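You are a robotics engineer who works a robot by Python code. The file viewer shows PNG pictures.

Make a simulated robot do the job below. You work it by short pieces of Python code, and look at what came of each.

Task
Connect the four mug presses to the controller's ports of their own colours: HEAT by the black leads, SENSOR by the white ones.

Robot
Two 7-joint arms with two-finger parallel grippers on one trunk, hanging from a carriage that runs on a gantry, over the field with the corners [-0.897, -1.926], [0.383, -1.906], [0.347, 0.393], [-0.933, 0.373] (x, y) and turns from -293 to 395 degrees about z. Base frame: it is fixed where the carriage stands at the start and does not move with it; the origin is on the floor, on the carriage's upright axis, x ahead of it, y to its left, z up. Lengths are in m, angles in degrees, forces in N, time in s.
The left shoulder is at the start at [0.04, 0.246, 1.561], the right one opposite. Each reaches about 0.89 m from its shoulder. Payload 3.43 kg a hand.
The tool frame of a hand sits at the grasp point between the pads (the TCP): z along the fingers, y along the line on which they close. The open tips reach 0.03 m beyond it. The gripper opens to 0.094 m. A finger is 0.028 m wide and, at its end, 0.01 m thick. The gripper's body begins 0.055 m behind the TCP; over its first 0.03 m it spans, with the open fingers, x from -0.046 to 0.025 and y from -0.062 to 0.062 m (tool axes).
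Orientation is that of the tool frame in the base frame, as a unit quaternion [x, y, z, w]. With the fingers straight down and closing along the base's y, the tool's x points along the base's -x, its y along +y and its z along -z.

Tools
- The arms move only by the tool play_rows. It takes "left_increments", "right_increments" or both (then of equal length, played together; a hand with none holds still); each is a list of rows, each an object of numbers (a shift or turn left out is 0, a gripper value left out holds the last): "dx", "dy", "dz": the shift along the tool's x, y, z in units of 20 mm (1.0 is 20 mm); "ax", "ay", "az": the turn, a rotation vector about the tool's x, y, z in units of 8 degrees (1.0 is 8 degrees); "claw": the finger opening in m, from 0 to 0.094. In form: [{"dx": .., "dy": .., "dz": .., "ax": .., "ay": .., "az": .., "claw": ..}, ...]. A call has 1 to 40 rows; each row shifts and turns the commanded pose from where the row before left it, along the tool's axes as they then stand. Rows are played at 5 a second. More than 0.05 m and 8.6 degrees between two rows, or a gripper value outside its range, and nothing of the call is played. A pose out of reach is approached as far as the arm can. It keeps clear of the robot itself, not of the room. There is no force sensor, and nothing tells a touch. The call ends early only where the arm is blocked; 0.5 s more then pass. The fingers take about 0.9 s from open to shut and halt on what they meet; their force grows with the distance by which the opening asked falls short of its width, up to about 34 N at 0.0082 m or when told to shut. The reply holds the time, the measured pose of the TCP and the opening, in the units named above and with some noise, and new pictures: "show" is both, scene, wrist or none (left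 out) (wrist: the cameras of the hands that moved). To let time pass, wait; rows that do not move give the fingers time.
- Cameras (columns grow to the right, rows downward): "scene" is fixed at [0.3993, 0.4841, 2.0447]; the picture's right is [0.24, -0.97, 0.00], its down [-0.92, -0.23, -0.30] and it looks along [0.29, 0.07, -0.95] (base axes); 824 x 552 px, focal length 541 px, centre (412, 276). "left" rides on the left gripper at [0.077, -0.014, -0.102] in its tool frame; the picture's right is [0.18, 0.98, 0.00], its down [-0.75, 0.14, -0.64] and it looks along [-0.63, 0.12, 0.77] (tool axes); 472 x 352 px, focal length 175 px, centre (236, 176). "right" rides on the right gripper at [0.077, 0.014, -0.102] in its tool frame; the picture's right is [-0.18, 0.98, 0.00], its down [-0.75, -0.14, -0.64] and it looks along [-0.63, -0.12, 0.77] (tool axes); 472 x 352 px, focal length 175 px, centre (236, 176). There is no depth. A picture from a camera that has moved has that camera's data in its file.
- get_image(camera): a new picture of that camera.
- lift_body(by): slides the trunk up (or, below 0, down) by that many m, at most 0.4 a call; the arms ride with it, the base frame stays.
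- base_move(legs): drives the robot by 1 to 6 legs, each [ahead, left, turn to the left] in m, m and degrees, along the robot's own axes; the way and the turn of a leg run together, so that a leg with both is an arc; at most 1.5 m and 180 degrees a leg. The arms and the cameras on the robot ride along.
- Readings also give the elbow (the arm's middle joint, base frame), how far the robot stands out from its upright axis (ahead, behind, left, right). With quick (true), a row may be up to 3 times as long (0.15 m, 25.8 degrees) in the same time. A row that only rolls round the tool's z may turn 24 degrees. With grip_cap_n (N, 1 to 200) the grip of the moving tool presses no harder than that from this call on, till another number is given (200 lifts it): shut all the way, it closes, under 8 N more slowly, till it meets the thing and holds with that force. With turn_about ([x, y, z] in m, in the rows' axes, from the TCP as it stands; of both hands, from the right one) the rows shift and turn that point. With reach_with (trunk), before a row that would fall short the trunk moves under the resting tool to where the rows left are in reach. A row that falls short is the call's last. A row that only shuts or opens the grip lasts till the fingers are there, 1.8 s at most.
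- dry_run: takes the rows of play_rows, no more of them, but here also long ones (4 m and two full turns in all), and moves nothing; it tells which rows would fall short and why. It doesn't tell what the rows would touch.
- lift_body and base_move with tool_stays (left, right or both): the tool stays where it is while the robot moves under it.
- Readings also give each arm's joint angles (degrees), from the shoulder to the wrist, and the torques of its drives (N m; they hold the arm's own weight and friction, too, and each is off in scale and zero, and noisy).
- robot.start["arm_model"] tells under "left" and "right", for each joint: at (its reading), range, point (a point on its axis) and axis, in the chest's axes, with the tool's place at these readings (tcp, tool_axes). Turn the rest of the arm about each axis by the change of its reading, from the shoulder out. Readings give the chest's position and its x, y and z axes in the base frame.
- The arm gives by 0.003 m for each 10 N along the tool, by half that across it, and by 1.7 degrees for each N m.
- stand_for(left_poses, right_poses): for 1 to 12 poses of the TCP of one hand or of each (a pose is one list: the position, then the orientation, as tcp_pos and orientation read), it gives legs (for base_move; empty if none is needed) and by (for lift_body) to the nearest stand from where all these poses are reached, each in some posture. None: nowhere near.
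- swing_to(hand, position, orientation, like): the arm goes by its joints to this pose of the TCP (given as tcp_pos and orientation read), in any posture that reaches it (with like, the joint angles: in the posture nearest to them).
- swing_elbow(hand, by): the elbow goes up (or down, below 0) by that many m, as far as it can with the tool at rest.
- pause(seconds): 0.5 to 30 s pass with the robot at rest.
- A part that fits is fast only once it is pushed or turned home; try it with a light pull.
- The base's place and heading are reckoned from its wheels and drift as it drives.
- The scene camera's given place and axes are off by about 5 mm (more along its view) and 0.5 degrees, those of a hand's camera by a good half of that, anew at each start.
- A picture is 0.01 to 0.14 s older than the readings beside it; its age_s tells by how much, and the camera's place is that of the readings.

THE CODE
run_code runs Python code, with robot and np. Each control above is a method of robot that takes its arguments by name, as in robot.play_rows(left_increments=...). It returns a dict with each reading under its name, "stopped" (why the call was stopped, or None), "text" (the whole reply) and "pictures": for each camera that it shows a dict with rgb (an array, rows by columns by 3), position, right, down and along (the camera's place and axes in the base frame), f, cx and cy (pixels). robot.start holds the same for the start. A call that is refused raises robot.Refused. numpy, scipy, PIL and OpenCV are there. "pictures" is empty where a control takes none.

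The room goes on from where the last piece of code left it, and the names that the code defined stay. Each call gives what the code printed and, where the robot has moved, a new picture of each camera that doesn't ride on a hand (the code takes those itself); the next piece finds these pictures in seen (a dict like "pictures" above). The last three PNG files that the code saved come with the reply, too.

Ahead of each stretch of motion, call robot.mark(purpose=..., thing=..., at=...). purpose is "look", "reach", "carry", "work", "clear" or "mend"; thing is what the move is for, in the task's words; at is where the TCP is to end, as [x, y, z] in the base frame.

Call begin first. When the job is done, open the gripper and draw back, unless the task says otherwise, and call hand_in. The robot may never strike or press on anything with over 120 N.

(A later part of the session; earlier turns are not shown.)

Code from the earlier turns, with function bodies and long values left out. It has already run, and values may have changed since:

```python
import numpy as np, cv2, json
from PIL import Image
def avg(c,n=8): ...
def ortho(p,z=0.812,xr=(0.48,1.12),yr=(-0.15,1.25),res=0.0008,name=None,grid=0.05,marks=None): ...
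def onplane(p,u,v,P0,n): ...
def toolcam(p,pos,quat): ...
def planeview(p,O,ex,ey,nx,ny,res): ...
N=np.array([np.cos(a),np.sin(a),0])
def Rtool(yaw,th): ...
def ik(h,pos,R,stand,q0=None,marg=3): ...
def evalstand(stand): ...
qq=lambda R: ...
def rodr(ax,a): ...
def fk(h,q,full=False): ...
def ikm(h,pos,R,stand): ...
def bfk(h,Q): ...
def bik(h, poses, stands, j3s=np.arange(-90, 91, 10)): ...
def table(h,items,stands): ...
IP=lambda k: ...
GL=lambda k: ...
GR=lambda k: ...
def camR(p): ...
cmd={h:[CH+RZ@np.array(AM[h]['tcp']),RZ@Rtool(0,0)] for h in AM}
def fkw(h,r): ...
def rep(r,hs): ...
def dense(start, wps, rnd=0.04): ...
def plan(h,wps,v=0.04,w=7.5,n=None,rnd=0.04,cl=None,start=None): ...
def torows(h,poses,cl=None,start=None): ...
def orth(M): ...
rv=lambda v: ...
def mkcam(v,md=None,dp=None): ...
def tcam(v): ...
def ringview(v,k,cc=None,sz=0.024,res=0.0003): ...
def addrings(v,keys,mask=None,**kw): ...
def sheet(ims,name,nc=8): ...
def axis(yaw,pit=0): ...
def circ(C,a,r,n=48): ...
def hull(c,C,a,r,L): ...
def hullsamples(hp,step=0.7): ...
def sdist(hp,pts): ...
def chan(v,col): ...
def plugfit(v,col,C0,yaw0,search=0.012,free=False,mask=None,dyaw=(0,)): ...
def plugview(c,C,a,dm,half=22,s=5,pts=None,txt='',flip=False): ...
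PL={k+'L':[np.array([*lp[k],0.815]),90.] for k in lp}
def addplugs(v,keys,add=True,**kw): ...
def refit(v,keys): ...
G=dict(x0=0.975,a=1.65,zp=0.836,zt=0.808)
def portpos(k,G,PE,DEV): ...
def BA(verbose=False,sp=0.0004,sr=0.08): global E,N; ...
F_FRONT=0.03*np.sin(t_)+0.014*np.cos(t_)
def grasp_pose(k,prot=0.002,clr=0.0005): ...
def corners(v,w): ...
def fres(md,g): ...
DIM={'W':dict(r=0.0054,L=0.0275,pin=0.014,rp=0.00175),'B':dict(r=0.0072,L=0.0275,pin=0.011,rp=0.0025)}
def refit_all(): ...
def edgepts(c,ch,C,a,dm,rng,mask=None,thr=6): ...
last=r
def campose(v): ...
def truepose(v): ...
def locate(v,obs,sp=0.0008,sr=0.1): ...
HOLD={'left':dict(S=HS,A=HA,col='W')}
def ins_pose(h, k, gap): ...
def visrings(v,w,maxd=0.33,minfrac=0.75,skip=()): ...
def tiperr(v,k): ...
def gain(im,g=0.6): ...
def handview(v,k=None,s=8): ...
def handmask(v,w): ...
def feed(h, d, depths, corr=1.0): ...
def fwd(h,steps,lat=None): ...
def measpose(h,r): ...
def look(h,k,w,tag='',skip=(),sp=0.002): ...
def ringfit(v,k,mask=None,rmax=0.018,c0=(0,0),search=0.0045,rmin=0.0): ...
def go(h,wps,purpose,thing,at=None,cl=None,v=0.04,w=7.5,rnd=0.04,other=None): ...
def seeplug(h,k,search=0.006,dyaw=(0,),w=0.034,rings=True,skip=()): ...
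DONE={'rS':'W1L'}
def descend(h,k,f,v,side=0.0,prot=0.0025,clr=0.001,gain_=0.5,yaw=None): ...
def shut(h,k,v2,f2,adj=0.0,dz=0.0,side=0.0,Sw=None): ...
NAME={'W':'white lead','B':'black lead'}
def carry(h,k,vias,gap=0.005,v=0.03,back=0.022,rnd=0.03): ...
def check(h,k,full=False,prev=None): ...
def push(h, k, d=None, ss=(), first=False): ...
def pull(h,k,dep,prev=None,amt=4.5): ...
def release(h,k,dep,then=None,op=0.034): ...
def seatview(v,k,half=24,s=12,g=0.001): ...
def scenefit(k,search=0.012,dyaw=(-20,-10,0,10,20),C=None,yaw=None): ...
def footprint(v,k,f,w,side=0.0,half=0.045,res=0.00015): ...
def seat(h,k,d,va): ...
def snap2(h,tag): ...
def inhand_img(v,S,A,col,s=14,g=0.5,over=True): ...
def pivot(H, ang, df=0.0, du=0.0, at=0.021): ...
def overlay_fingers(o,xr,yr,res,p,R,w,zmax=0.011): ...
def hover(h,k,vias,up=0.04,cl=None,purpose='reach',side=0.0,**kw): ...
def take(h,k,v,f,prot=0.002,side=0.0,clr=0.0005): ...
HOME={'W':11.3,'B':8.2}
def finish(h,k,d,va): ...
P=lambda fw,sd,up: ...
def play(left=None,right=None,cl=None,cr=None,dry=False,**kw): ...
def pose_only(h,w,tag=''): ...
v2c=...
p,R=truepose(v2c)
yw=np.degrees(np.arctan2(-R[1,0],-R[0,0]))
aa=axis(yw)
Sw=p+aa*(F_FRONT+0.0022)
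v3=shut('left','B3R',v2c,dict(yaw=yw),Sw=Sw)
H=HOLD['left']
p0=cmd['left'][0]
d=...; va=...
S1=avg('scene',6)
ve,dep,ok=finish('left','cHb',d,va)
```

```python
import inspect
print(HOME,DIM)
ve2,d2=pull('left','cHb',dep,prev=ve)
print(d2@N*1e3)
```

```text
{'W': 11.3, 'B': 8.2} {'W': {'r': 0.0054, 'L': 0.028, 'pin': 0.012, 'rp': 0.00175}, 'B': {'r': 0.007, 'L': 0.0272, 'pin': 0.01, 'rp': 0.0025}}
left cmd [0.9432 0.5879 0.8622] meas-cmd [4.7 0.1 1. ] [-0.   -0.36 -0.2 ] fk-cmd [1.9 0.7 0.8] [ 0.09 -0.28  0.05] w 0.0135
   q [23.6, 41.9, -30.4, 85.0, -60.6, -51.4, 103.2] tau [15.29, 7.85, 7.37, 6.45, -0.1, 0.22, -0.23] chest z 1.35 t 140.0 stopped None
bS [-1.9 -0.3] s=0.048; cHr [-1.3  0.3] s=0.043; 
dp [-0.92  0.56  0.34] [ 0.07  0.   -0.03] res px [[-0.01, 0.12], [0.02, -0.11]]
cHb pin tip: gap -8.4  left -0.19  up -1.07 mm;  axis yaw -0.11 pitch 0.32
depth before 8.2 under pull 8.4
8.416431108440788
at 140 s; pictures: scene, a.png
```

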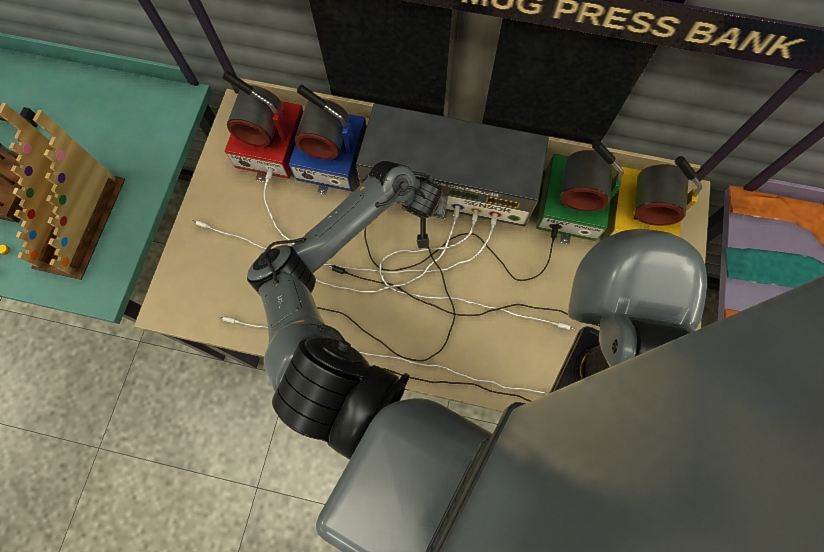

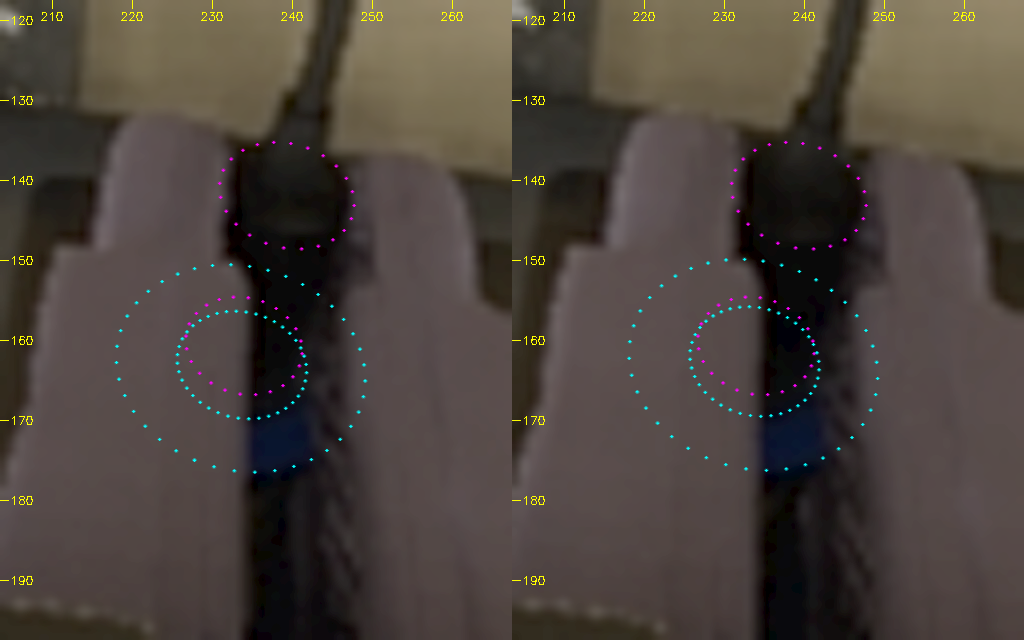

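```python
HOME['B']=7.9
v=release('left','cHb',8.3)
S1=avg('scene',6); S1['h']='scene'
ortho(mkcam(S1),z=0.803,name='b.png')
Image.fromarray(cv2.resize(v['rgb'],(1180,880),interpolation=cv2.INTER_CUBIC)).save('a.png')
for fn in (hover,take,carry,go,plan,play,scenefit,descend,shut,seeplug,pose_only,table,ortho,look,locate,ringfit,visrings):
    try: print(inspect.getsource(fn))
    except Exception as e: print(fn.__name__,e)
```

```text
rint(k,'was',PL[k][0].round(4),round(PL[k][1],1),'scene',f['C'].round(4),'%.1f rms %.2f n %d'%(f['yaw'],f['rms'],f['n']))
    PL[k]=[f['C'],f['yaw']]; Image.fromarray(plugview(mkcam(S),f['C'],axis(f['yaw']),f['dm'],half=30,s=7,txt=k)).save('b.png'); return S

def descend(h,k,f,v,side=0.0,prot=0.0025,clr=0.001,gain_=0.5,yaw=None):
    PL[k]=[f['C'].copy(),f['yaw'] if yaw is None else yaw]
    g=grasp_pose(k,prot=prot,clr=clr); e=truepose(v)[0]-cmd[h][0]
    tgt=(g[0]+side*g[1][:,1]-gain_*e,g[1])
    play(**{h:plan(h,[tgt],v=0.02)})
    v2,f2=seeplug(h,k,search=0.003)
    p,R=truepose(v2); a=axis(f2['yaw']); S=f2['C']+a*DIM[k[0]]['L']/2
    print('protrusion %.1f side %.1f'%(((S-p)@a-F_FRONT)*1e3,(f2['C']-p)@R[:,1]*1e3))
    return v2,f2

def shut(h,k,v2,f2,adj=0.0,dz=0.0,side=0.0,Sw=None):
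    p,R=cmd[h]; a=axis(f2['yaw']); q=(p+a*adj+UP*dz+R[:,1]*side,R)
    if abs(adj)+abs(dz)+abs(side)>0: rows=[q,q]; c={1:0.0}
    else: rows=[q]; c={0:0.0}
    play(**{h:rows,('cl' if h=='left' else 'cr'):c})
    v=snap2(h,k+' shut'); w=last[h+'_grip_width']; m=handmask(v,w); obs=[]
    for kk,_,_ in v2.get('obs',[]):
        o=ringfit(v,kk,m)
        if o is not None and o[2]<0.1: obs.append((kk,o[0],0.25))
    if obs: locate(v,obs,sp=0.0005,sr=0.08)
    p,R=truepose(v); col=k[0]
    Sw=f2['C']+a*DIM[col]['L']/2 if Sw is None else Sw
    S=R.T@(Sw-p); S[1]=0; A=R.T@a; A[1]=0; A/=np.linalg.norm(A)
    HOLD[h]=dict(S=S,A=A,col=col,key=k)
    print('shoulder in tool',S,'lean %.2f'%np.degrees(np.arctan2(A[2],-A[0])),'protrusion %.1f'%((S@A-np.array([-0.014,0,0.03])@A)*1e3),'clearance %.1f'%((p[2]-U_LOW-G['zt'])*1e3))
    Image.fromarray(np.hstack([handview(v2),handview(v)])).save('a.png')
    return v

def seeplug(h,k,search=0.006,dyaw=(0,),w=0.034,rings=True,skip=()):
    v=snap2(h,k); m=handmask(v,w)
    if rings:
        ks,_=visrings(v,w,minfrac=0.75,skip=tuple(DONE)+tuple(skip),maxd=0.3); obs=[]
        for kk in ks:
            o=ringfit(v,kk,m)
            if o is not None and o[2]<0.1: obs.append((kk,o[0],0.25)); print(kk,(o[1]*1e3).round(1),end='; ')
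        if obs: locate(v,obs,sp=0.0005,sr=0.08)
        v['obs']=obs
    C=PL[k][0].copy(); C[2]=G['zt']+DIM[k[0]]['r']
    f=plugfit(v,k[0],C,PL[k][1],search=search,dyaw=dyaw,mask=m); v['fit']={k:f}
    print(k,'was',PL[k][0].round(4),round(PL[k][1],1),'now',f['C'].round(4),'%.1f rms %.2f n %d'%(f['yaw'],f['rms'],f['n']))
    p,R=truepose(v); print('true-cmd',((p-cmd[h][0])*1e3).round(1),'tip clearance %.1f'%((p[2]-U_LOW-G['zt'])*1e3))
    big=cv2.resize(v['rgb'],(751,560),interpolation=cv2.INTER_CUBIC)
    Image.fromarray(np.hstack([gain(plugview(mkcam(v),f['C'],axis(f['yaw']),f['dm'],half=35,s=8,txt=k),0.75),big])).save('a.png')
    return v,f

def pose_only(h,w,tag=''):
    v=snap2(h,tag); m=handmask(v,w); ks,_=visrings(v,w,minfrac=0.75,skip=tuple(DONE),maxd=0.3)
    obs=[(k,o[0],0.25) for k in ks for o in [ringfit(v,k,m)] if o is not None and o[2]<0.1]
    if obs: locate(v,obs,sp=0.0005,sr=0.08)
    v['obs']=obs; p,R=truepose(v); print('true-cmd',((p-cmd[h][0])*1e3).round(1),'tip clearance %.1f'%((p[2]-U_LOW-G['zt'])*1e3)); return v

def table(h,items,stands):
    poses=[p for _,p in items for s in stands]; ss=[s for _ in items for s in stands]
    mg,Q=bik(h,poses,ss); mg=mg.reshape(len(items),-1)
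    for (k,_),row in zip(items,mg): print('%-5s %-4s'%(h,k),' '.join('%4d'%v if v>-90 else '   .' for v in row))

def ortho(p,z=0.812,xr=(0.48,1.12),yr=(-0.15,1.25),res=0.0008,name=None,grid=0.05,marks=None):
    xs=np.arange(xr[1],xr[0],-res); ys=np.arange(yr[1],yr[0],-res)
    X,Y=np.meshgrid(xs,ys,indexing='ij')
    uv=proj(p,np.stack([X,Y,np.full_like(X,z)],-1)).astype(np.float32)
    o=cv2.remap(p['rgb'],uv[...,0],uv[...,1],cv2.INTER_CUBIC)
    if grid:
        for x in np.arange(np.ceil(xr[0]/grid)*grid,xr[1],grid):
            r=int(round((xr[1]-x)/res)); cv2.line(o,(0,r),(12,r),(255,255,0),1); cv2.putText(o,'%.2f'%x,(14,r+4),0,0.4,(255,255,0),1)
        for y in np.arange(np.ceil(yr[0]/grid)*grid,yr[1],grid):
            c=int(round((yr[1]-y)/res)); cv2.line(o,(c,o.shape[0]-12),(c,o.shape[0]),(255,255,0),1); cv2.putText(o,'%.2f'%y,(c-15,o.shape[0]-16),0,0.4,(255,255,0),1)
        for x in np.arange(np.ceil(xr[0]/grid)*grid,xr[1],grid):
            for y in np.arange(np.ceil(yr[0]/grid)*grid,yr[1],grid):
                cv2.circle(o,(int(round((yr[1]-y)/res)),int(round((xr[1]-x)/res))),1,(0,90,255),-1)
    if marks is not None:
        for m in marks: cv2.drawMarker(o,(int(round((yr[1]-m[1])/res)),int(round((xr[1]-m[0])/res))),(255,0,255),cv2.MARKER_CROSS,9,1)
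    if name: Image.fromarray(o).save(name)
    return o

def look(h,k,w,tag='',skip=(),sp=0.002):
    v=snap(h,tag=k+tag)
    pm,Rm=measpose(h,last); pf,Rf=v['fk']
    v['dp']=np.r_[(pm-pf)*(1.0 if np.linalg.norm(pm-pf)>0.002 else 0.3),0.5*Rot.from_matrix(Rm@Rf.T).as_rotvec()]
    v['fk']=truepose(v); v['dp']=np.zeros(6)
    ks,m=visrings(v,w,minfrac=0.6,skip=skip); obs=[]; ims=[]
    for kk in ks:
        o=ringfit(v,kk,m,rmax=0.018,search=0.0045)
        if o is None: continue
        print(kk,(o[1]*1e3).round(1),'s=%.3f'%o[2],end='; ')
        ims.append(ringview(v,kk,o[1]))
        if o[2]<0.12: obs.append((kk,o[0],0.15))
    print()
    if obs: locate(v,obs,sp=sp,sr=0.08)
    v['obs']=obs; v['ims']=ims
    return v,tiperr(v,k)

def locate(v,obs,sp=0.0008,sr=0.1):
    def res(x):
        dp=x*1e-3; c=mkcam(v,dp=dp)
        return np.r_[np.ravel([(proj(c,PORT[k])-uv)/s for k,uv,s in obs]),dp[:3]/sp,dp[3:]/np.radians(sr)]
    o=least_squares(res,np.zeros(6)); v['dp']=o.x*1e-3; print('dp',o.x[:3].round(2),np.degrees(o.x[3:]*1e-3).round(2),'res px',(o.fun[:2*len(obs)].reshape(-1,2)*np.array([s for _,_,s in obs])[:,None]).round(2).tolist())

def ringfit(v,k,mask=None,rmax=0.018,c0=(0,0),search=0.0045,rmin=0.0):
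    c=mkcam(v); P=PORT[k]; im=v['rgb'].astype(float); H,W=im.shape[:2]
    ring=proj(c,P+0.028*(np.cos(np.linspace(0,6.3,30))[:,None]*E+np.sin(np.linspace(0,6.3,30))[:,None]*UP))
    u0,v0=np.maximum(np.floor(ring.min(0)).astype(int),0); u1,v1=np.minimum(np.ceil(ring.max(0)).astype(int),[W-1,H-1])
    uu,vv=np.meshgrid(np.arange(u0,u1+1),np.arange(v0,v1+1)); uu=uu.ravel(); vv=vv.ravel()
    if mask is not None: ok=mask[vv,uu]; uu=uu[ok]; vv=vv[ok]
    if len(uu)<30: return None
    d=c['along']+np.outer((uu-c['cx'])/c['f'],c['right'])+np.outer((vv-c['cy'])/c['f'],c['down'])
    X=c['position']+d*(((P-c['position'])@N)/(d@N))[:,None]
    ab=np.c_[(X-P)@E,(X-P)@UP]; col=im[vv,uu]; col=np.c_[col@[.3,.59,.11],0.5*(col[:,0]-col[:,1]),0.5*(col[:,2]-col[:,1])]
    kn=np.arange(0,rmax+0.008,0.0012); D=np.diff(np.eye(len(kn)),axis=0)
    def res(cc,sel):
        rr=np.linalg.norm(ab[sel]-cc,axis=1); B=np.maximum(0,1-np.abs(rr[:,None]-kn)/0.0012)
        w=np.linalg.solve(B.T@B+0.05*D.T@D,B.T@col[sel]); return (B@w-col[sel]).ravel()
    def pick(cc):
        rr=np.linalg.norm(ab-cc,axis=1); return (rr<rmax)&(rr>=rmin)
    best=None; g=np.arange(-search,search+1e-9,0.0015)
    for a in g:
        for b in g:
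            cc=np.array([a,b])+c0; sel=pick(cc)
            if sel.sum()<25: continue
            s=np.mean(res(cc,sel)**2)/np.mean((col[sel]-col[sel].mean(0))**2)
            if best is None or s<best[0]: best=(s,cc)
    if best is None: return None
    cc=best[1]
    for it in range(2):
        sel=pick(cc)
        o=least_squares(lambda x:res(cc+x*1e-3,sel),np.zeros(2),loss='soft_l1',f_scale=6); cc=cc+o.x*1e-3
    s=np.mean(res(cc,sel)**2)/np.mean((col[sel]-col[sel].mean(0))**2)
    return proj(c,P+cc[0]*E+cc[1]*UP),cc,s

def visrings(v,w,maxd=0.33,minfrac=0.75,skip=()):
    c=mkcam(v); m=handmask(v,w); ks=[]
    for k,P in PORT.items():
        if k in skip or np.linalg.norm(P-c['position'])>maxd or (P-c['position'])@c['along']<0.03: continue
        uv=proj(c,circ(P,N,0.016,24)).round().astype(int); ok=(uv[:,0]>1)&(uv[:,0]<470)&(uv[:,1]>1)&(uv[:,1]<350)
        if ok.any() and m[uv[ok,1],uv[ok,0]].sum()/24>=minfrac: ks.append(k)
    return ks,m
at 142 s; pictures: scene, c.png, b.png, a.png
```

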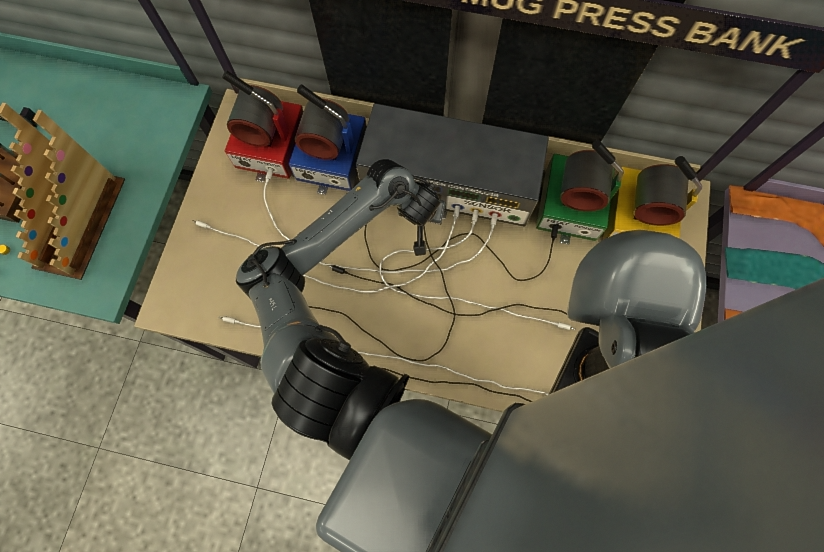

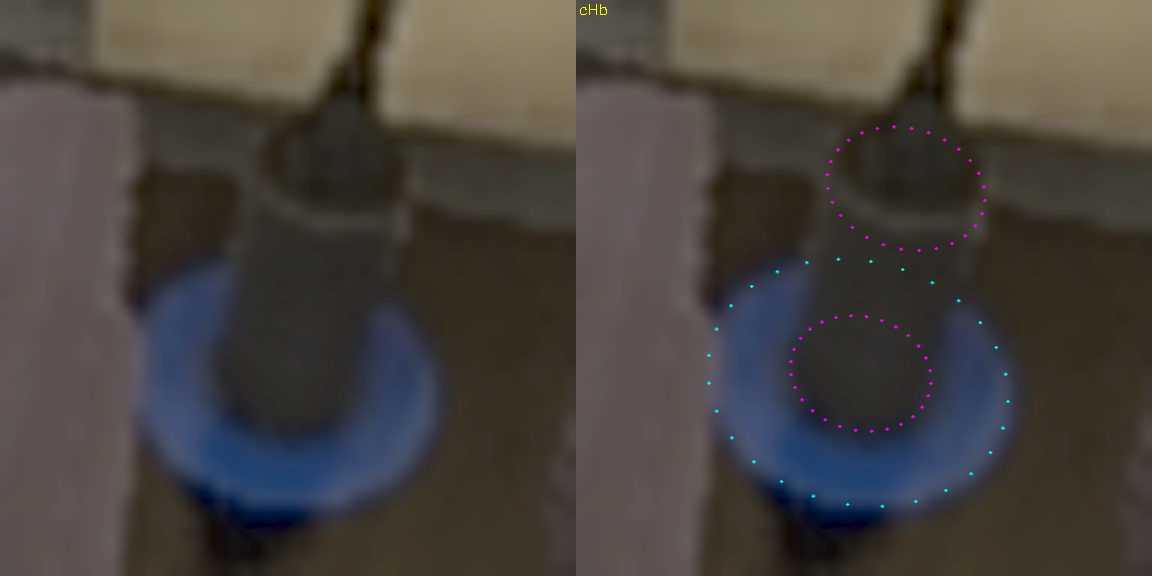

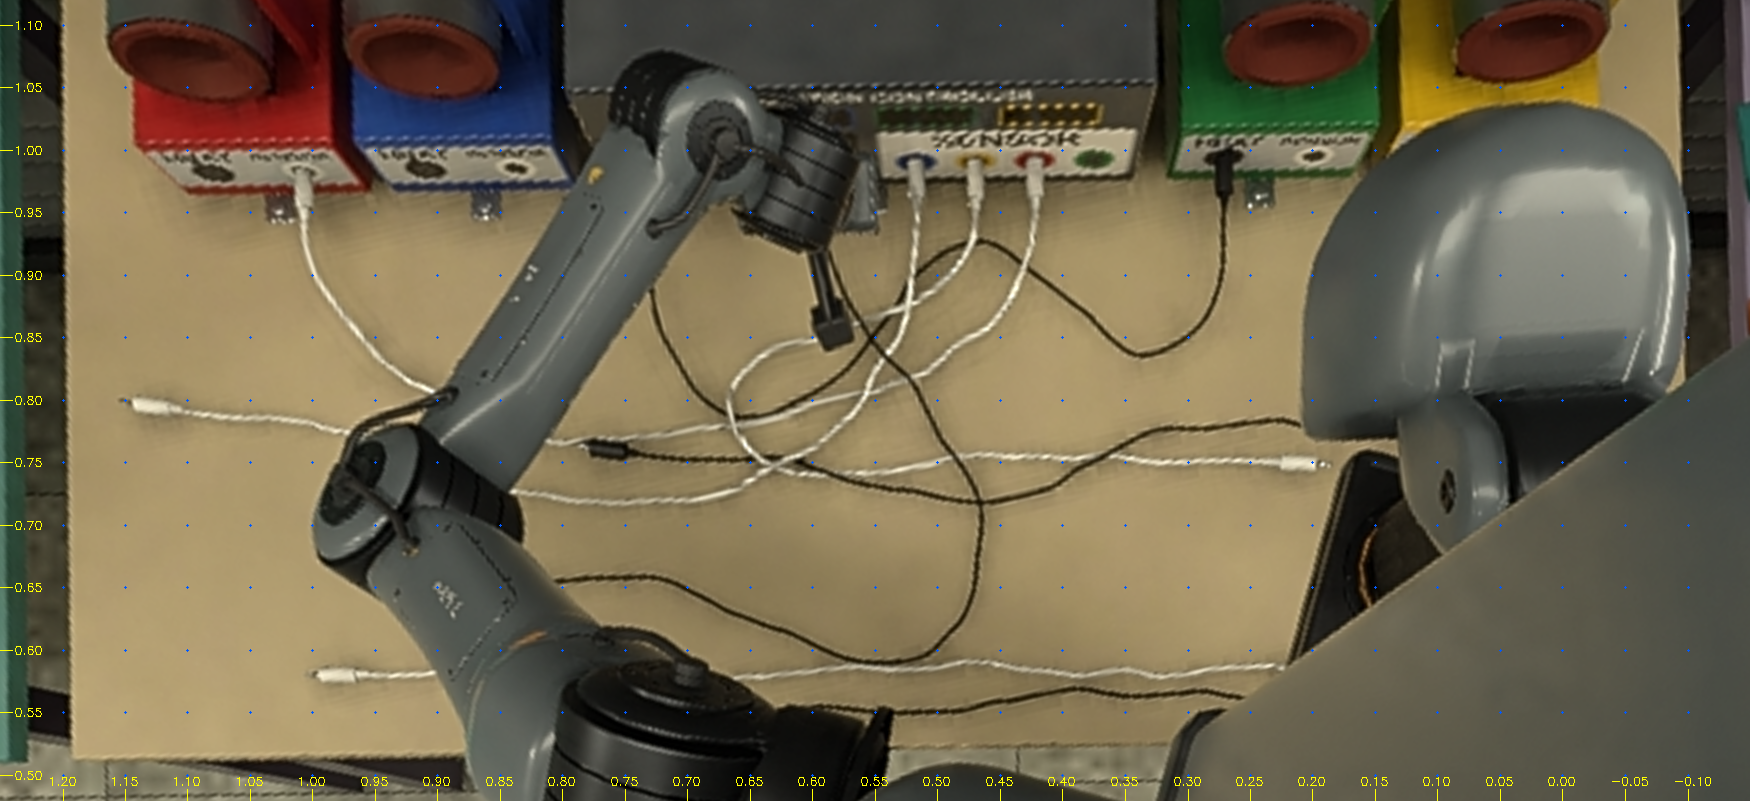

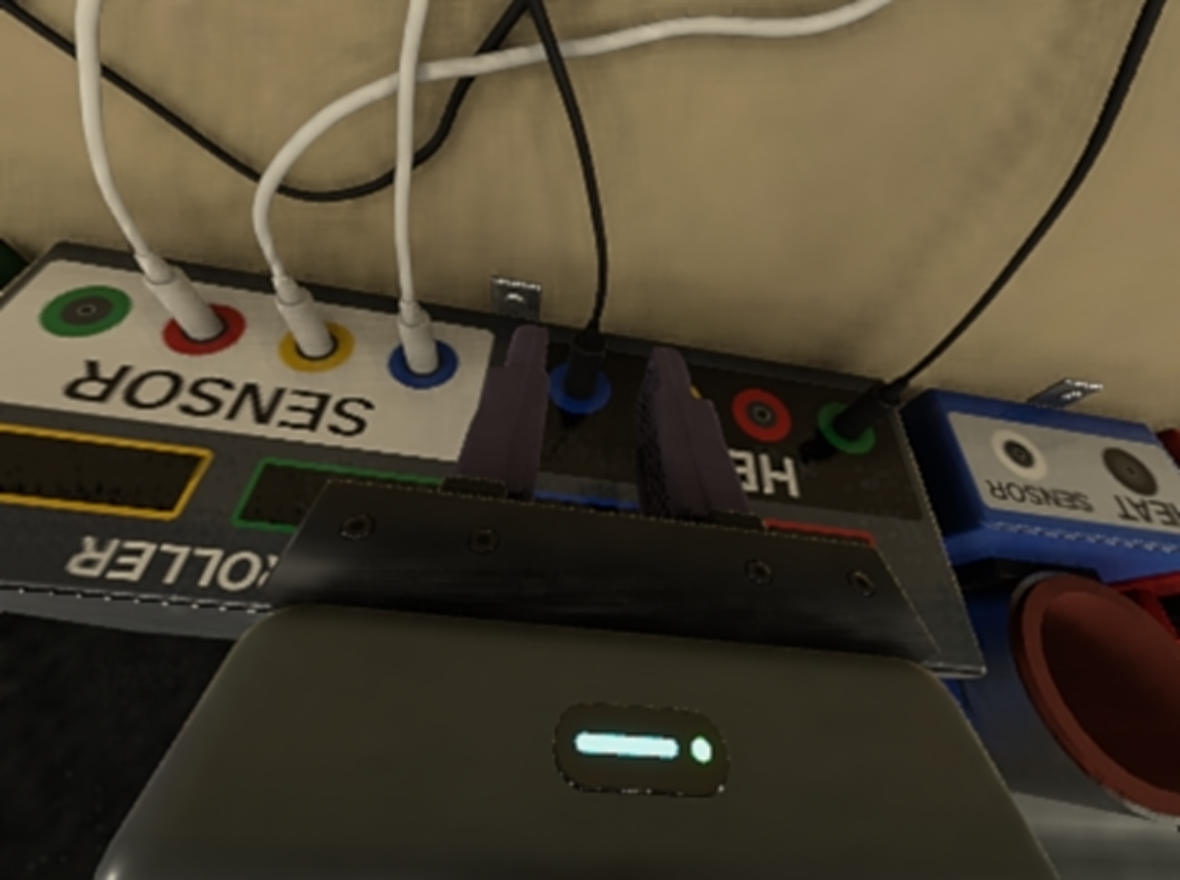

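```python
PL['B3L']=[np.array([0.650,0.828,0.807]),100.0]
via=[(np.array([0.86,0.62,0.915]),Rtool(15,20)),(np.array([0.70,0.77,0.905]),Rtool(85,20))]
v,f=hover('left','B3L',via,search=0.024,dyaw=(-16,-8,0,8,16))
```

```text
DRY 15 every row is in reach
left cmd [0.6534 0.8085 0.8733] meas-cmd [ 1.3  2.  -0.7] [ 0.13 -0.15  0.27] fk-cmd [-0.5  0.7 -1.2] [ 0.12 -0.14  0.17] w 0.034
   q [-33.1, 5.9, 28.9, 122.1, -2.4, -95.5, 95.7] tau [-1.27, 5.6, 4.09, 8.62, 0.2, -0.13, -0.15] chest z 1.3506 t 147.4 stopped None
B3L was [0.65  0.828 0.807] 100.0 now [0.647  0.8567 0.8068] 100.5 rms 0.12 n 70
true-cmd [-0.5  0.8 -1.1] tip clearance 39.4
at 147 s; pictures: scene, a.png, b.png
```

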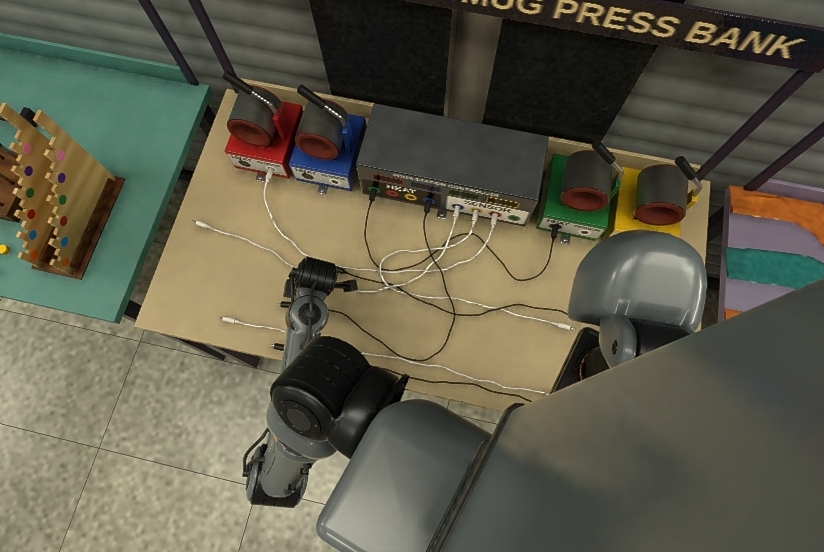

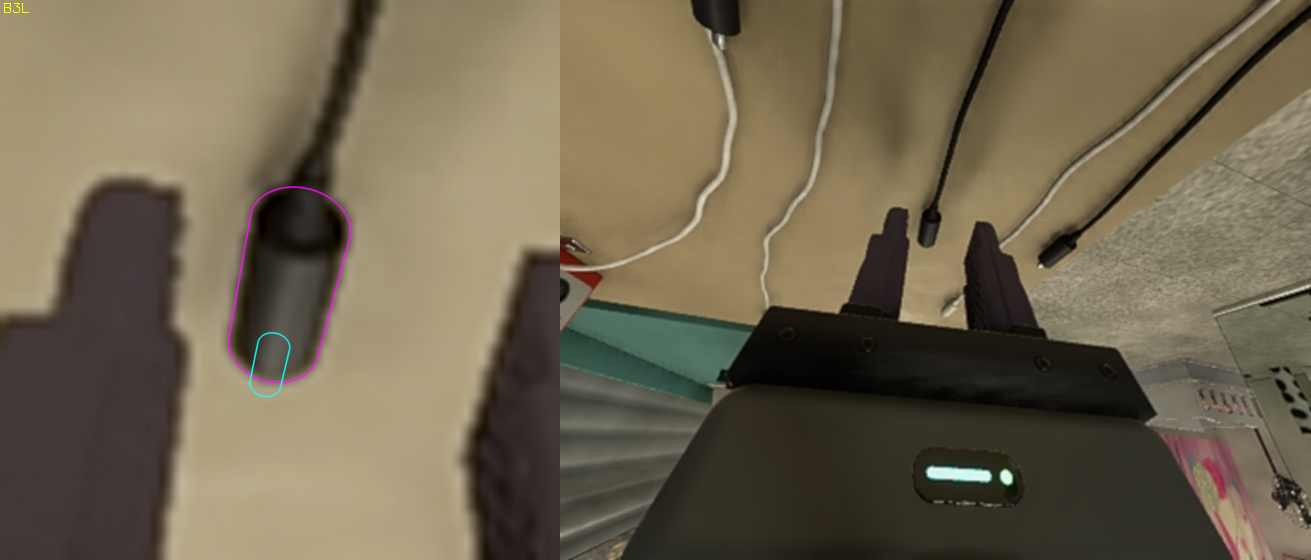

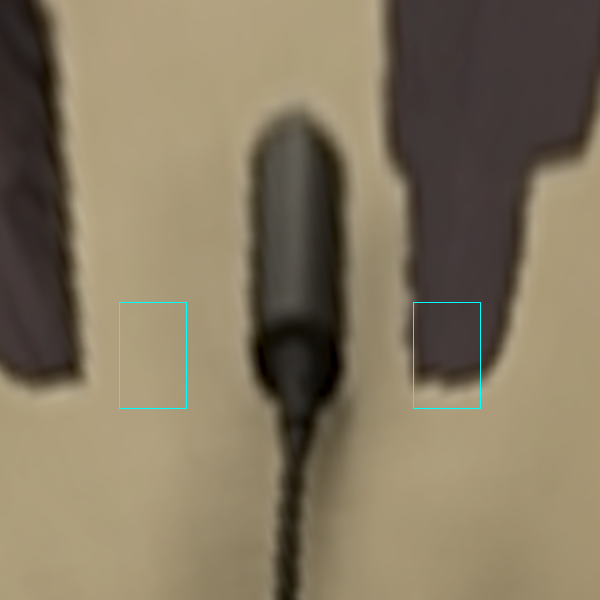

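```python
PL['B3L']=[f['C'].copy(),f['yaw']]
robot.mark(purpose='reach',thing=NAME['B'],at=np.round(grasp_pose('B3L')[0],4).tolist())
v2,f2,v3=take('left','B3L',v,f)
print(v3 is not None, last['left_grip_width'])
```

```text
left cmd [0.6495 0.8446 0.8339] meas-cmd [ 1.7  1.4 -0.6] [ 0.12 -0.1  -0.52] fk-cmd [ 0.3  0.9 -0.9] [ 0.12 -0.12 -0.42] w 0.034
   q [-31.4, 4.9, 33.0, 113.7, -2.7, -88.0, 91.3] tau [-1.38, 5.84, 4.09, 8.82, 0.37, 0.04, -0.11] chest z 1.3506 t 148.7 stopped None
B3L was [0.647  0.8567 0.8068] 100.5 now [0.6469 0.8561 0.8068] 100.2 rms 0.12 n 94
true-cmd [ 0.3  0.8 -0.8] tip clearance 0.3
protrusion 1.3 side 1.1
low minus hover along axis -0.6
left cmd [0.6497 0.8438 0.8339] meas-cmd [ 3.4  2.  -0.9] [ 0.13 -0.06  0.23] fk-cmd [ 0.4  0.7 -0.7] [ 0.16 -0.09  0.07] w 0.0133
   q [-31.4, 5.1, 32.7, 113.7, -2.4, -88.3, 91.8] tau [-0.38, 5.41, 4.35, 8.46, 0.3, 0.0, -0.18] chest z 1.3506 t 149.6 stopped None
shoulder in tool [-0.0148  0.      0.0335] lean 20.13 protrusion 2.0 clearance 0.4
True 0.0133
at 150 s; pictures: scene, a.png, b.png
```

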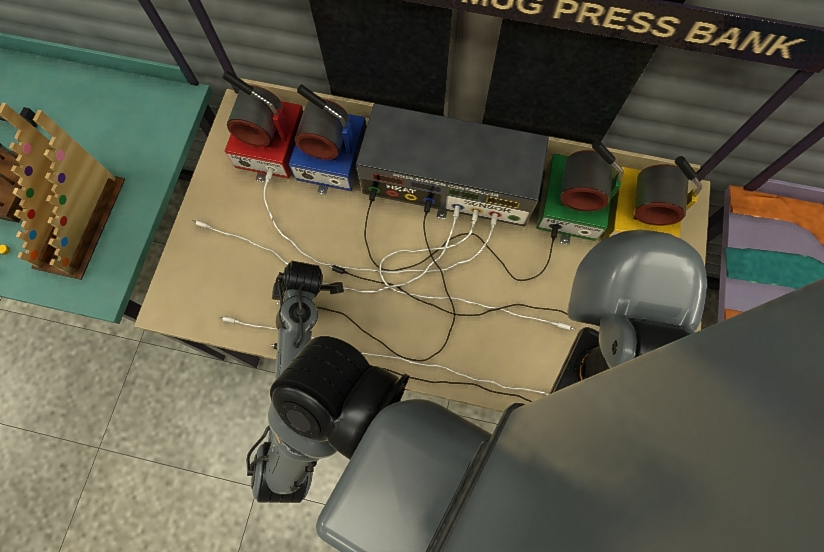

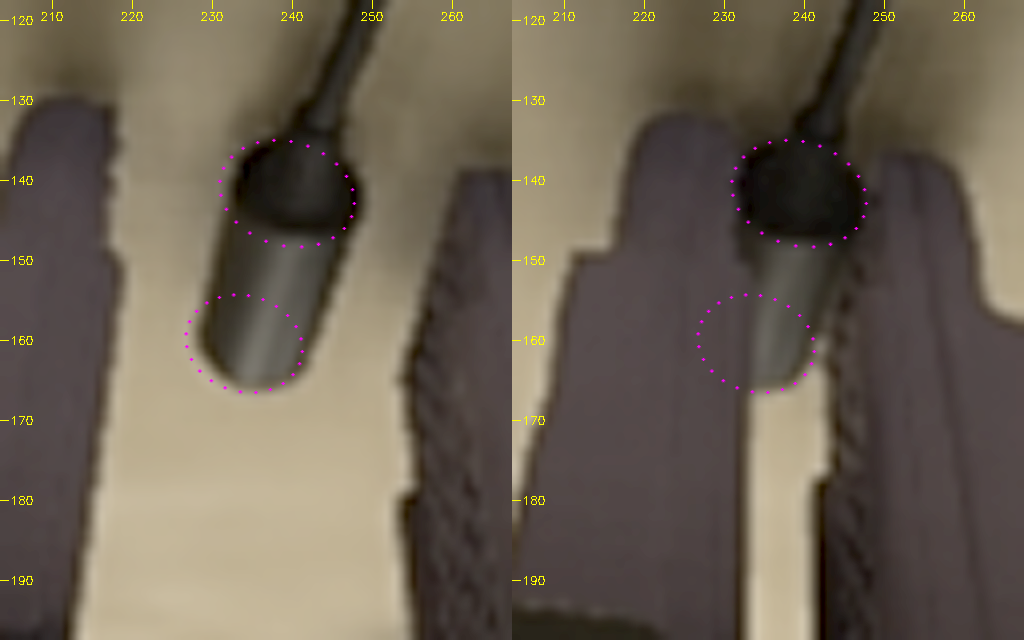

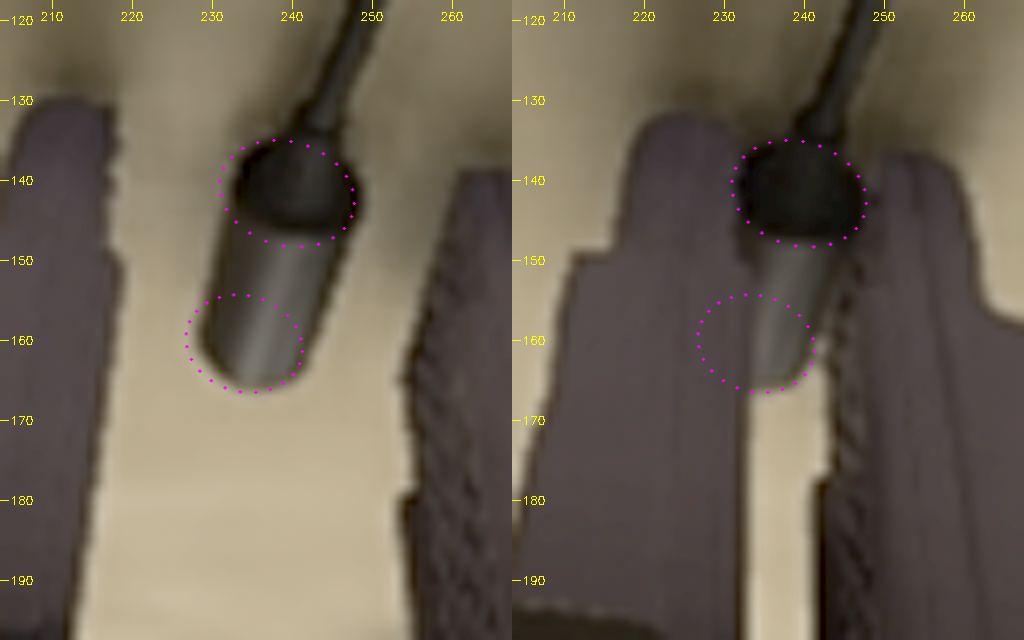

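```python
from scipy.optimize import minimize
from scipy.interpolate import splprep, splev
def rodsim(pts,path,yaw0,lf=0.05,n=40,free_far=False,ds=0.012):
    # pts: cable from the far (fixed) end to the held end; path: [(x,y,yaw of cable tangent at held end)]
    pts=np.array(pts,float); tck,u=splprep(pts.T,s=0,k=3); Q=np.array(splev(np.linspace(0,1,600),tck)).T
    s=np.r_[0,np.cumsum(np.linalg.norm(np.diff(Q,axis=0),axis=1))]; L=s[-1]; l=L/n
    X=np.c_[np.interp(np.linspace(0,L,n+1),s,Q[:,0]),np.interp(np.linspace(0,L,n+1),s,Q[:,1])]
    th=np.unwrap(np.arctan2(*np.diff(X,axis=0)[:,::-1].T)); x0=X[0]; th0=th[0]
    pos=lambda th:x0+l*np.cumsum(np.c_[np.cos(th),np.sin(th)],0)
    sn=np.arange(1,n+1)*l; mu=l/lf**3*np.clip((L-sn-0.04)/0.05,0,1)*np.clip((sn-0.04)/0.05,0,1)
    off=th[-1]-np.radians(yaw0); off=2*np.pi*np.round(off/(2*np.pi))
    path=np.array([(*X[-1],yaw0)]+list(path),float); sp=np.r_[0,np.cumsum(np.linalg.norm(np.diff(path[:,:2],axis=0),axis=1)+1e-4)]
    out=[np.vstack([x0,pos(th)])]
    for t in np.linspace(0,sp[-1],int(sp[-1]/ds)+2)[1:]:
        tg=np.array([np.interp(t,sp,path[:,j]) for j in range(3)]); Xo=pos(th); te=np.radians(tg[2])+off
        def fun(th):
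            X=pos(th); dth=np.diff(np.r_[th0,th,te]); D=X-Xo; r=np.sqrt((D**2).sum(1)+2e-4**2); e=X[-1]-tg[:2]; K=2e6
            En=0.5*(dth**2).sum()/l+(mu*r).sum()+0.5*K*e@e
            F=mu[:,None]*D/r[:,None]; F[-1]+=K*e; Fc=np.cumsum(F[::-1],0)[::-1]
            g=(dth[:-1]-dth[1:])/l+l*(-Fc[:,0]*np.sin(th)+Fc[:,1]*np.cos(th))
            return En,g
        th=minimize(fun,th,jac=True,method='BFGS',options=dict(maxiter=400,gtol=1e-2)).x
        out.append(np.vstack([x0,pos(th)]))
    return out,L
S1=avg('scene',6); S1['h']='scene'
base=ortho(mkcam(S1),z=0.803)
def drawrod(o,X,col,t=1): cv2.polylines(o,[np.c_[(1.25-X[:,1])/0.0008,(1.12-X[:,0])/0.0008].round().astype(np.int32)],False,col,t,cv2.LINE_AA)
pts=[(0.935,0.588),(0.91,0.586),(0.85,0.553),(0.81,0.515),(0.76,0.485),(0.71,0.465),(0.64,0.474),(0.60,0.505),(0.59,0.545),(0.61,0.61),(0.645,0.69),(0.658,0.75),(0.655,0.80),(0.651,0.832)]
o=base.copy()
paths={'direct':[(0.66,0.86,95),(0.80,0.895,30),(0.90,0.897,0),(0.935,0.8975,0)],
 'wide':[(0.645,0.93,95),(0.68,0.99,75),(0.76,1.0,40),(0.84,0.95,10),(0.90,0.90,0),(0.935,0.8975,0)],
 'wider':[(0.635,0.95,95),(0.65,1.05,85),(0.74,1.08,45),(0.84,0.98,10),(0.90,0.90,0),(0.935,0.8975,0)]}
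for (nm,pa),c in zip(paths.items(),[(255,0,0),(0,160,0),(0,0,255)]):
    for lf in (0.045,0.07):
        out,L=rodsim(pts,pa,100,lf=lf); drawrod(o,out[-1],c,2 if lf<0.05 else 1)
print(L); Image.fromarray(o).save('b.png')
```

```text
0.726755739692996
at 150 s; pictures: b.png
```

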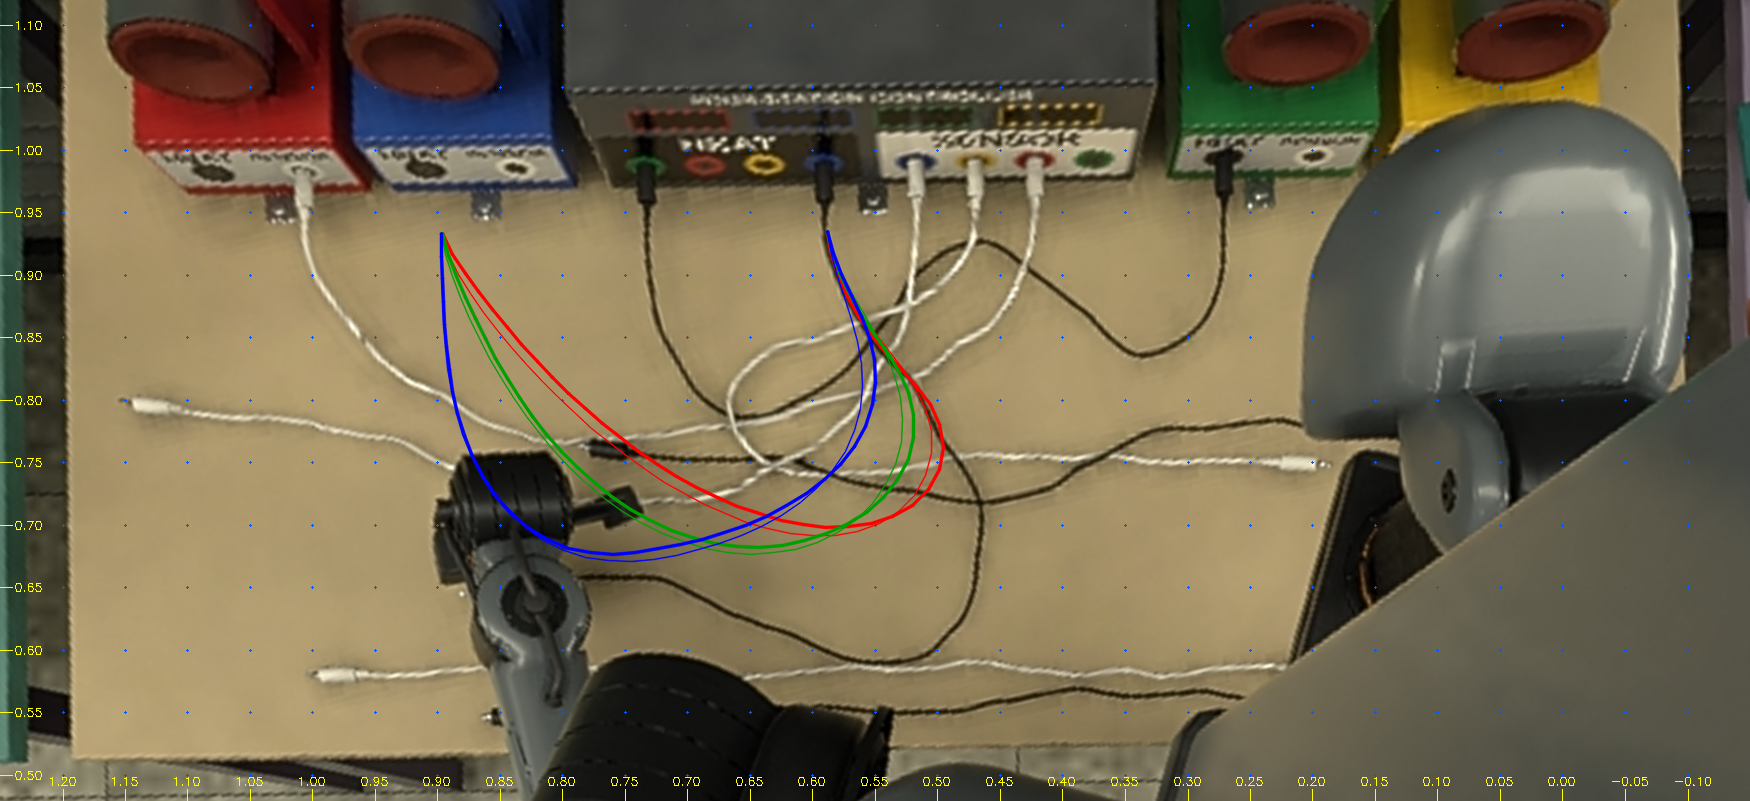

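```python
o=base.copy()
pa=[(0.642,0.93,98),(0.665,1.005,80),(0.75,1.03,45),(0.83,0.97,12),(0.875,0.90,0),(0.935,0.8975,0)]
out,L=rodsim(pts,pa,100,lf=0.05)
for i,X in enumerate(out[::4]+[out[-1]]): drawrod(o,X,(int(255*i*4/len(out)),0,255-min(255,int(255*i*4/len(out)))))
Image.fromarray(o).save('b.png')
dmin=[np.min(np.linalg.norm(X-[0.761,0.78],axis=1)) for X in out]; print(np.round(dmin,3))
```

```text
[0.104 0.11  0.115 0.118 0.12  0.122 0.123 0.124 0.124 0.124 0.122 0.12
 0.118 0.115 0.112 0.109 0.108 0.106 0.104 0.101 0.098 0.094 0.09  0.089
 0.089 0.089 0.089 0.089 0.089 0.089 0.089 0.089 0.089 0.089 0.089 0.088
 0.088 0.088 0.087 0.08  0.069 0.058 0.047 0.037]
at 150 s; pictures: b.png
```

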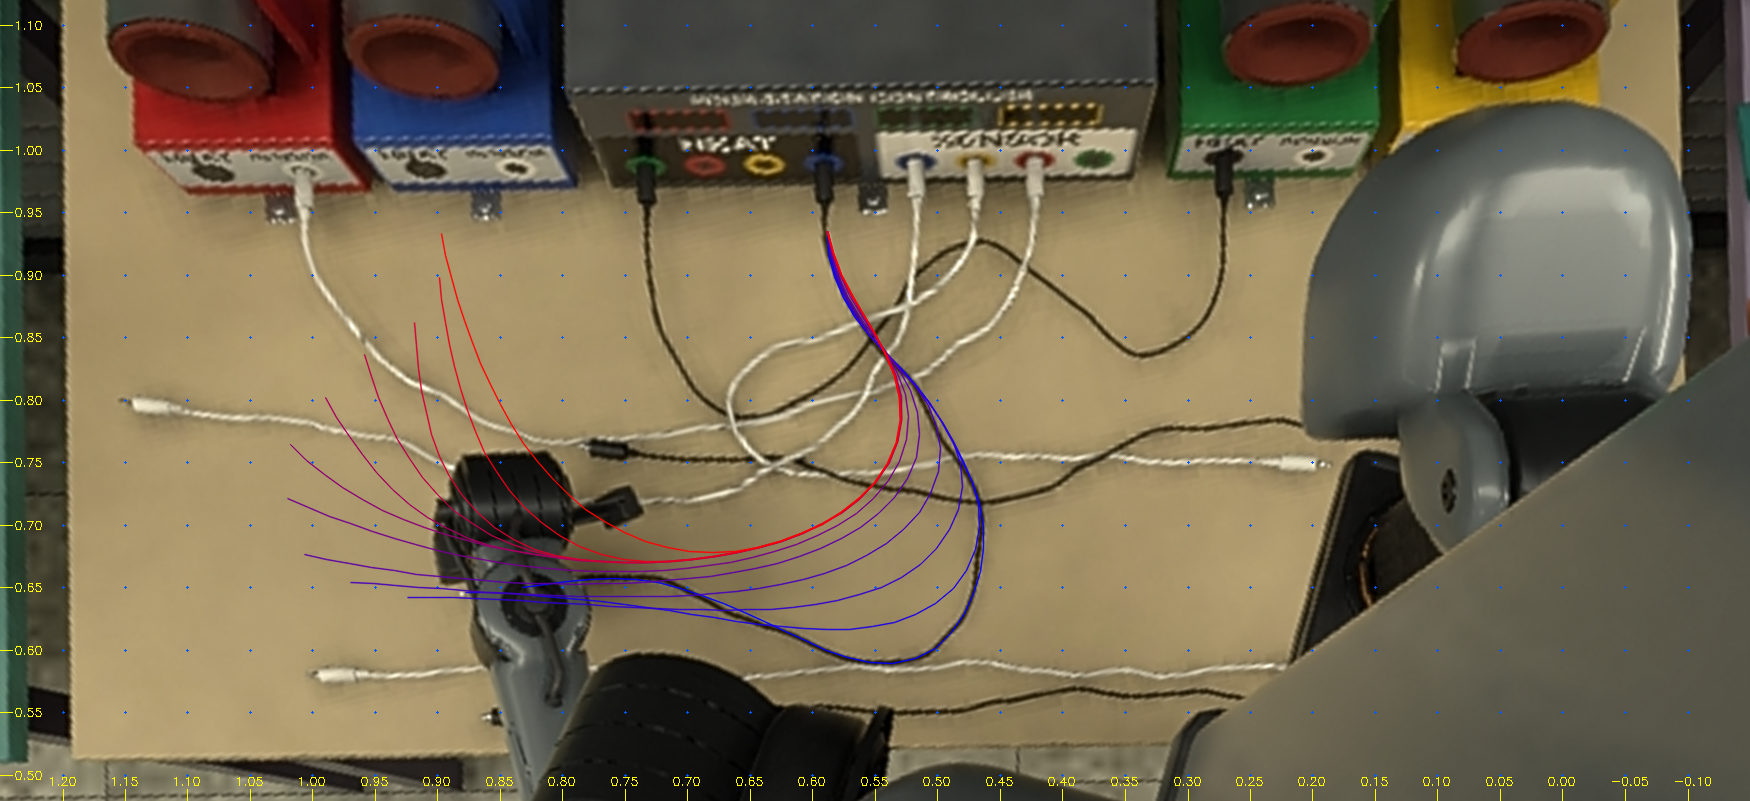

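```python
vias=[(np.array([0.647,0.865,0.862]),Rtool(100,20)),(np.array([0.645,0.94,0.872]),Rtool(95,20)),(np.array([0.67,1.015,0.875]),Rtool(78,20)),(np.array([0.75,1.04,0.876]),Rtool(45,20)),(np.array([0.825,0.97,0.876]),Rtool(15,20)),(np.array([0.875,0.90,0.874]),Rtool(2,20))]
va,d=carry('left','bH',vias,rnd=0.05)
```

```text
DRY 22 every row is in reach
left cmd [0.9273 0.8968 0.8651] meas-cmd [0.9 2.4 1.1] [ 0.16 -0.04  0.18] fk-cmd [-0.3  0.8  2.1] [ 0.15 -0.05  0.13] w 0.0133
   q [13.1, 20.1, 53.2, 70.4, -49.6, -72.1, 11.0] tau [10.96, 12.7, 1.68, 9.09, -0.02, 0.4, -0.14] chest z 1.3505 t 154.4 stopped None
rH [-0.3  0.2] s=0.026; bS [-0.3  0.3] s=0.027; 
dp [-0.07  0.32 -0.23] [ 0.02  0.   -0.01] res px [[-0.0, 0.02], [0.01, -0.02]]
bH pin tip: gap 5.4  left 1.49  up 1.58 mm;  axis yaw 0.14 pitch 0.04
at 154 s; pictures: scene, a.png
```

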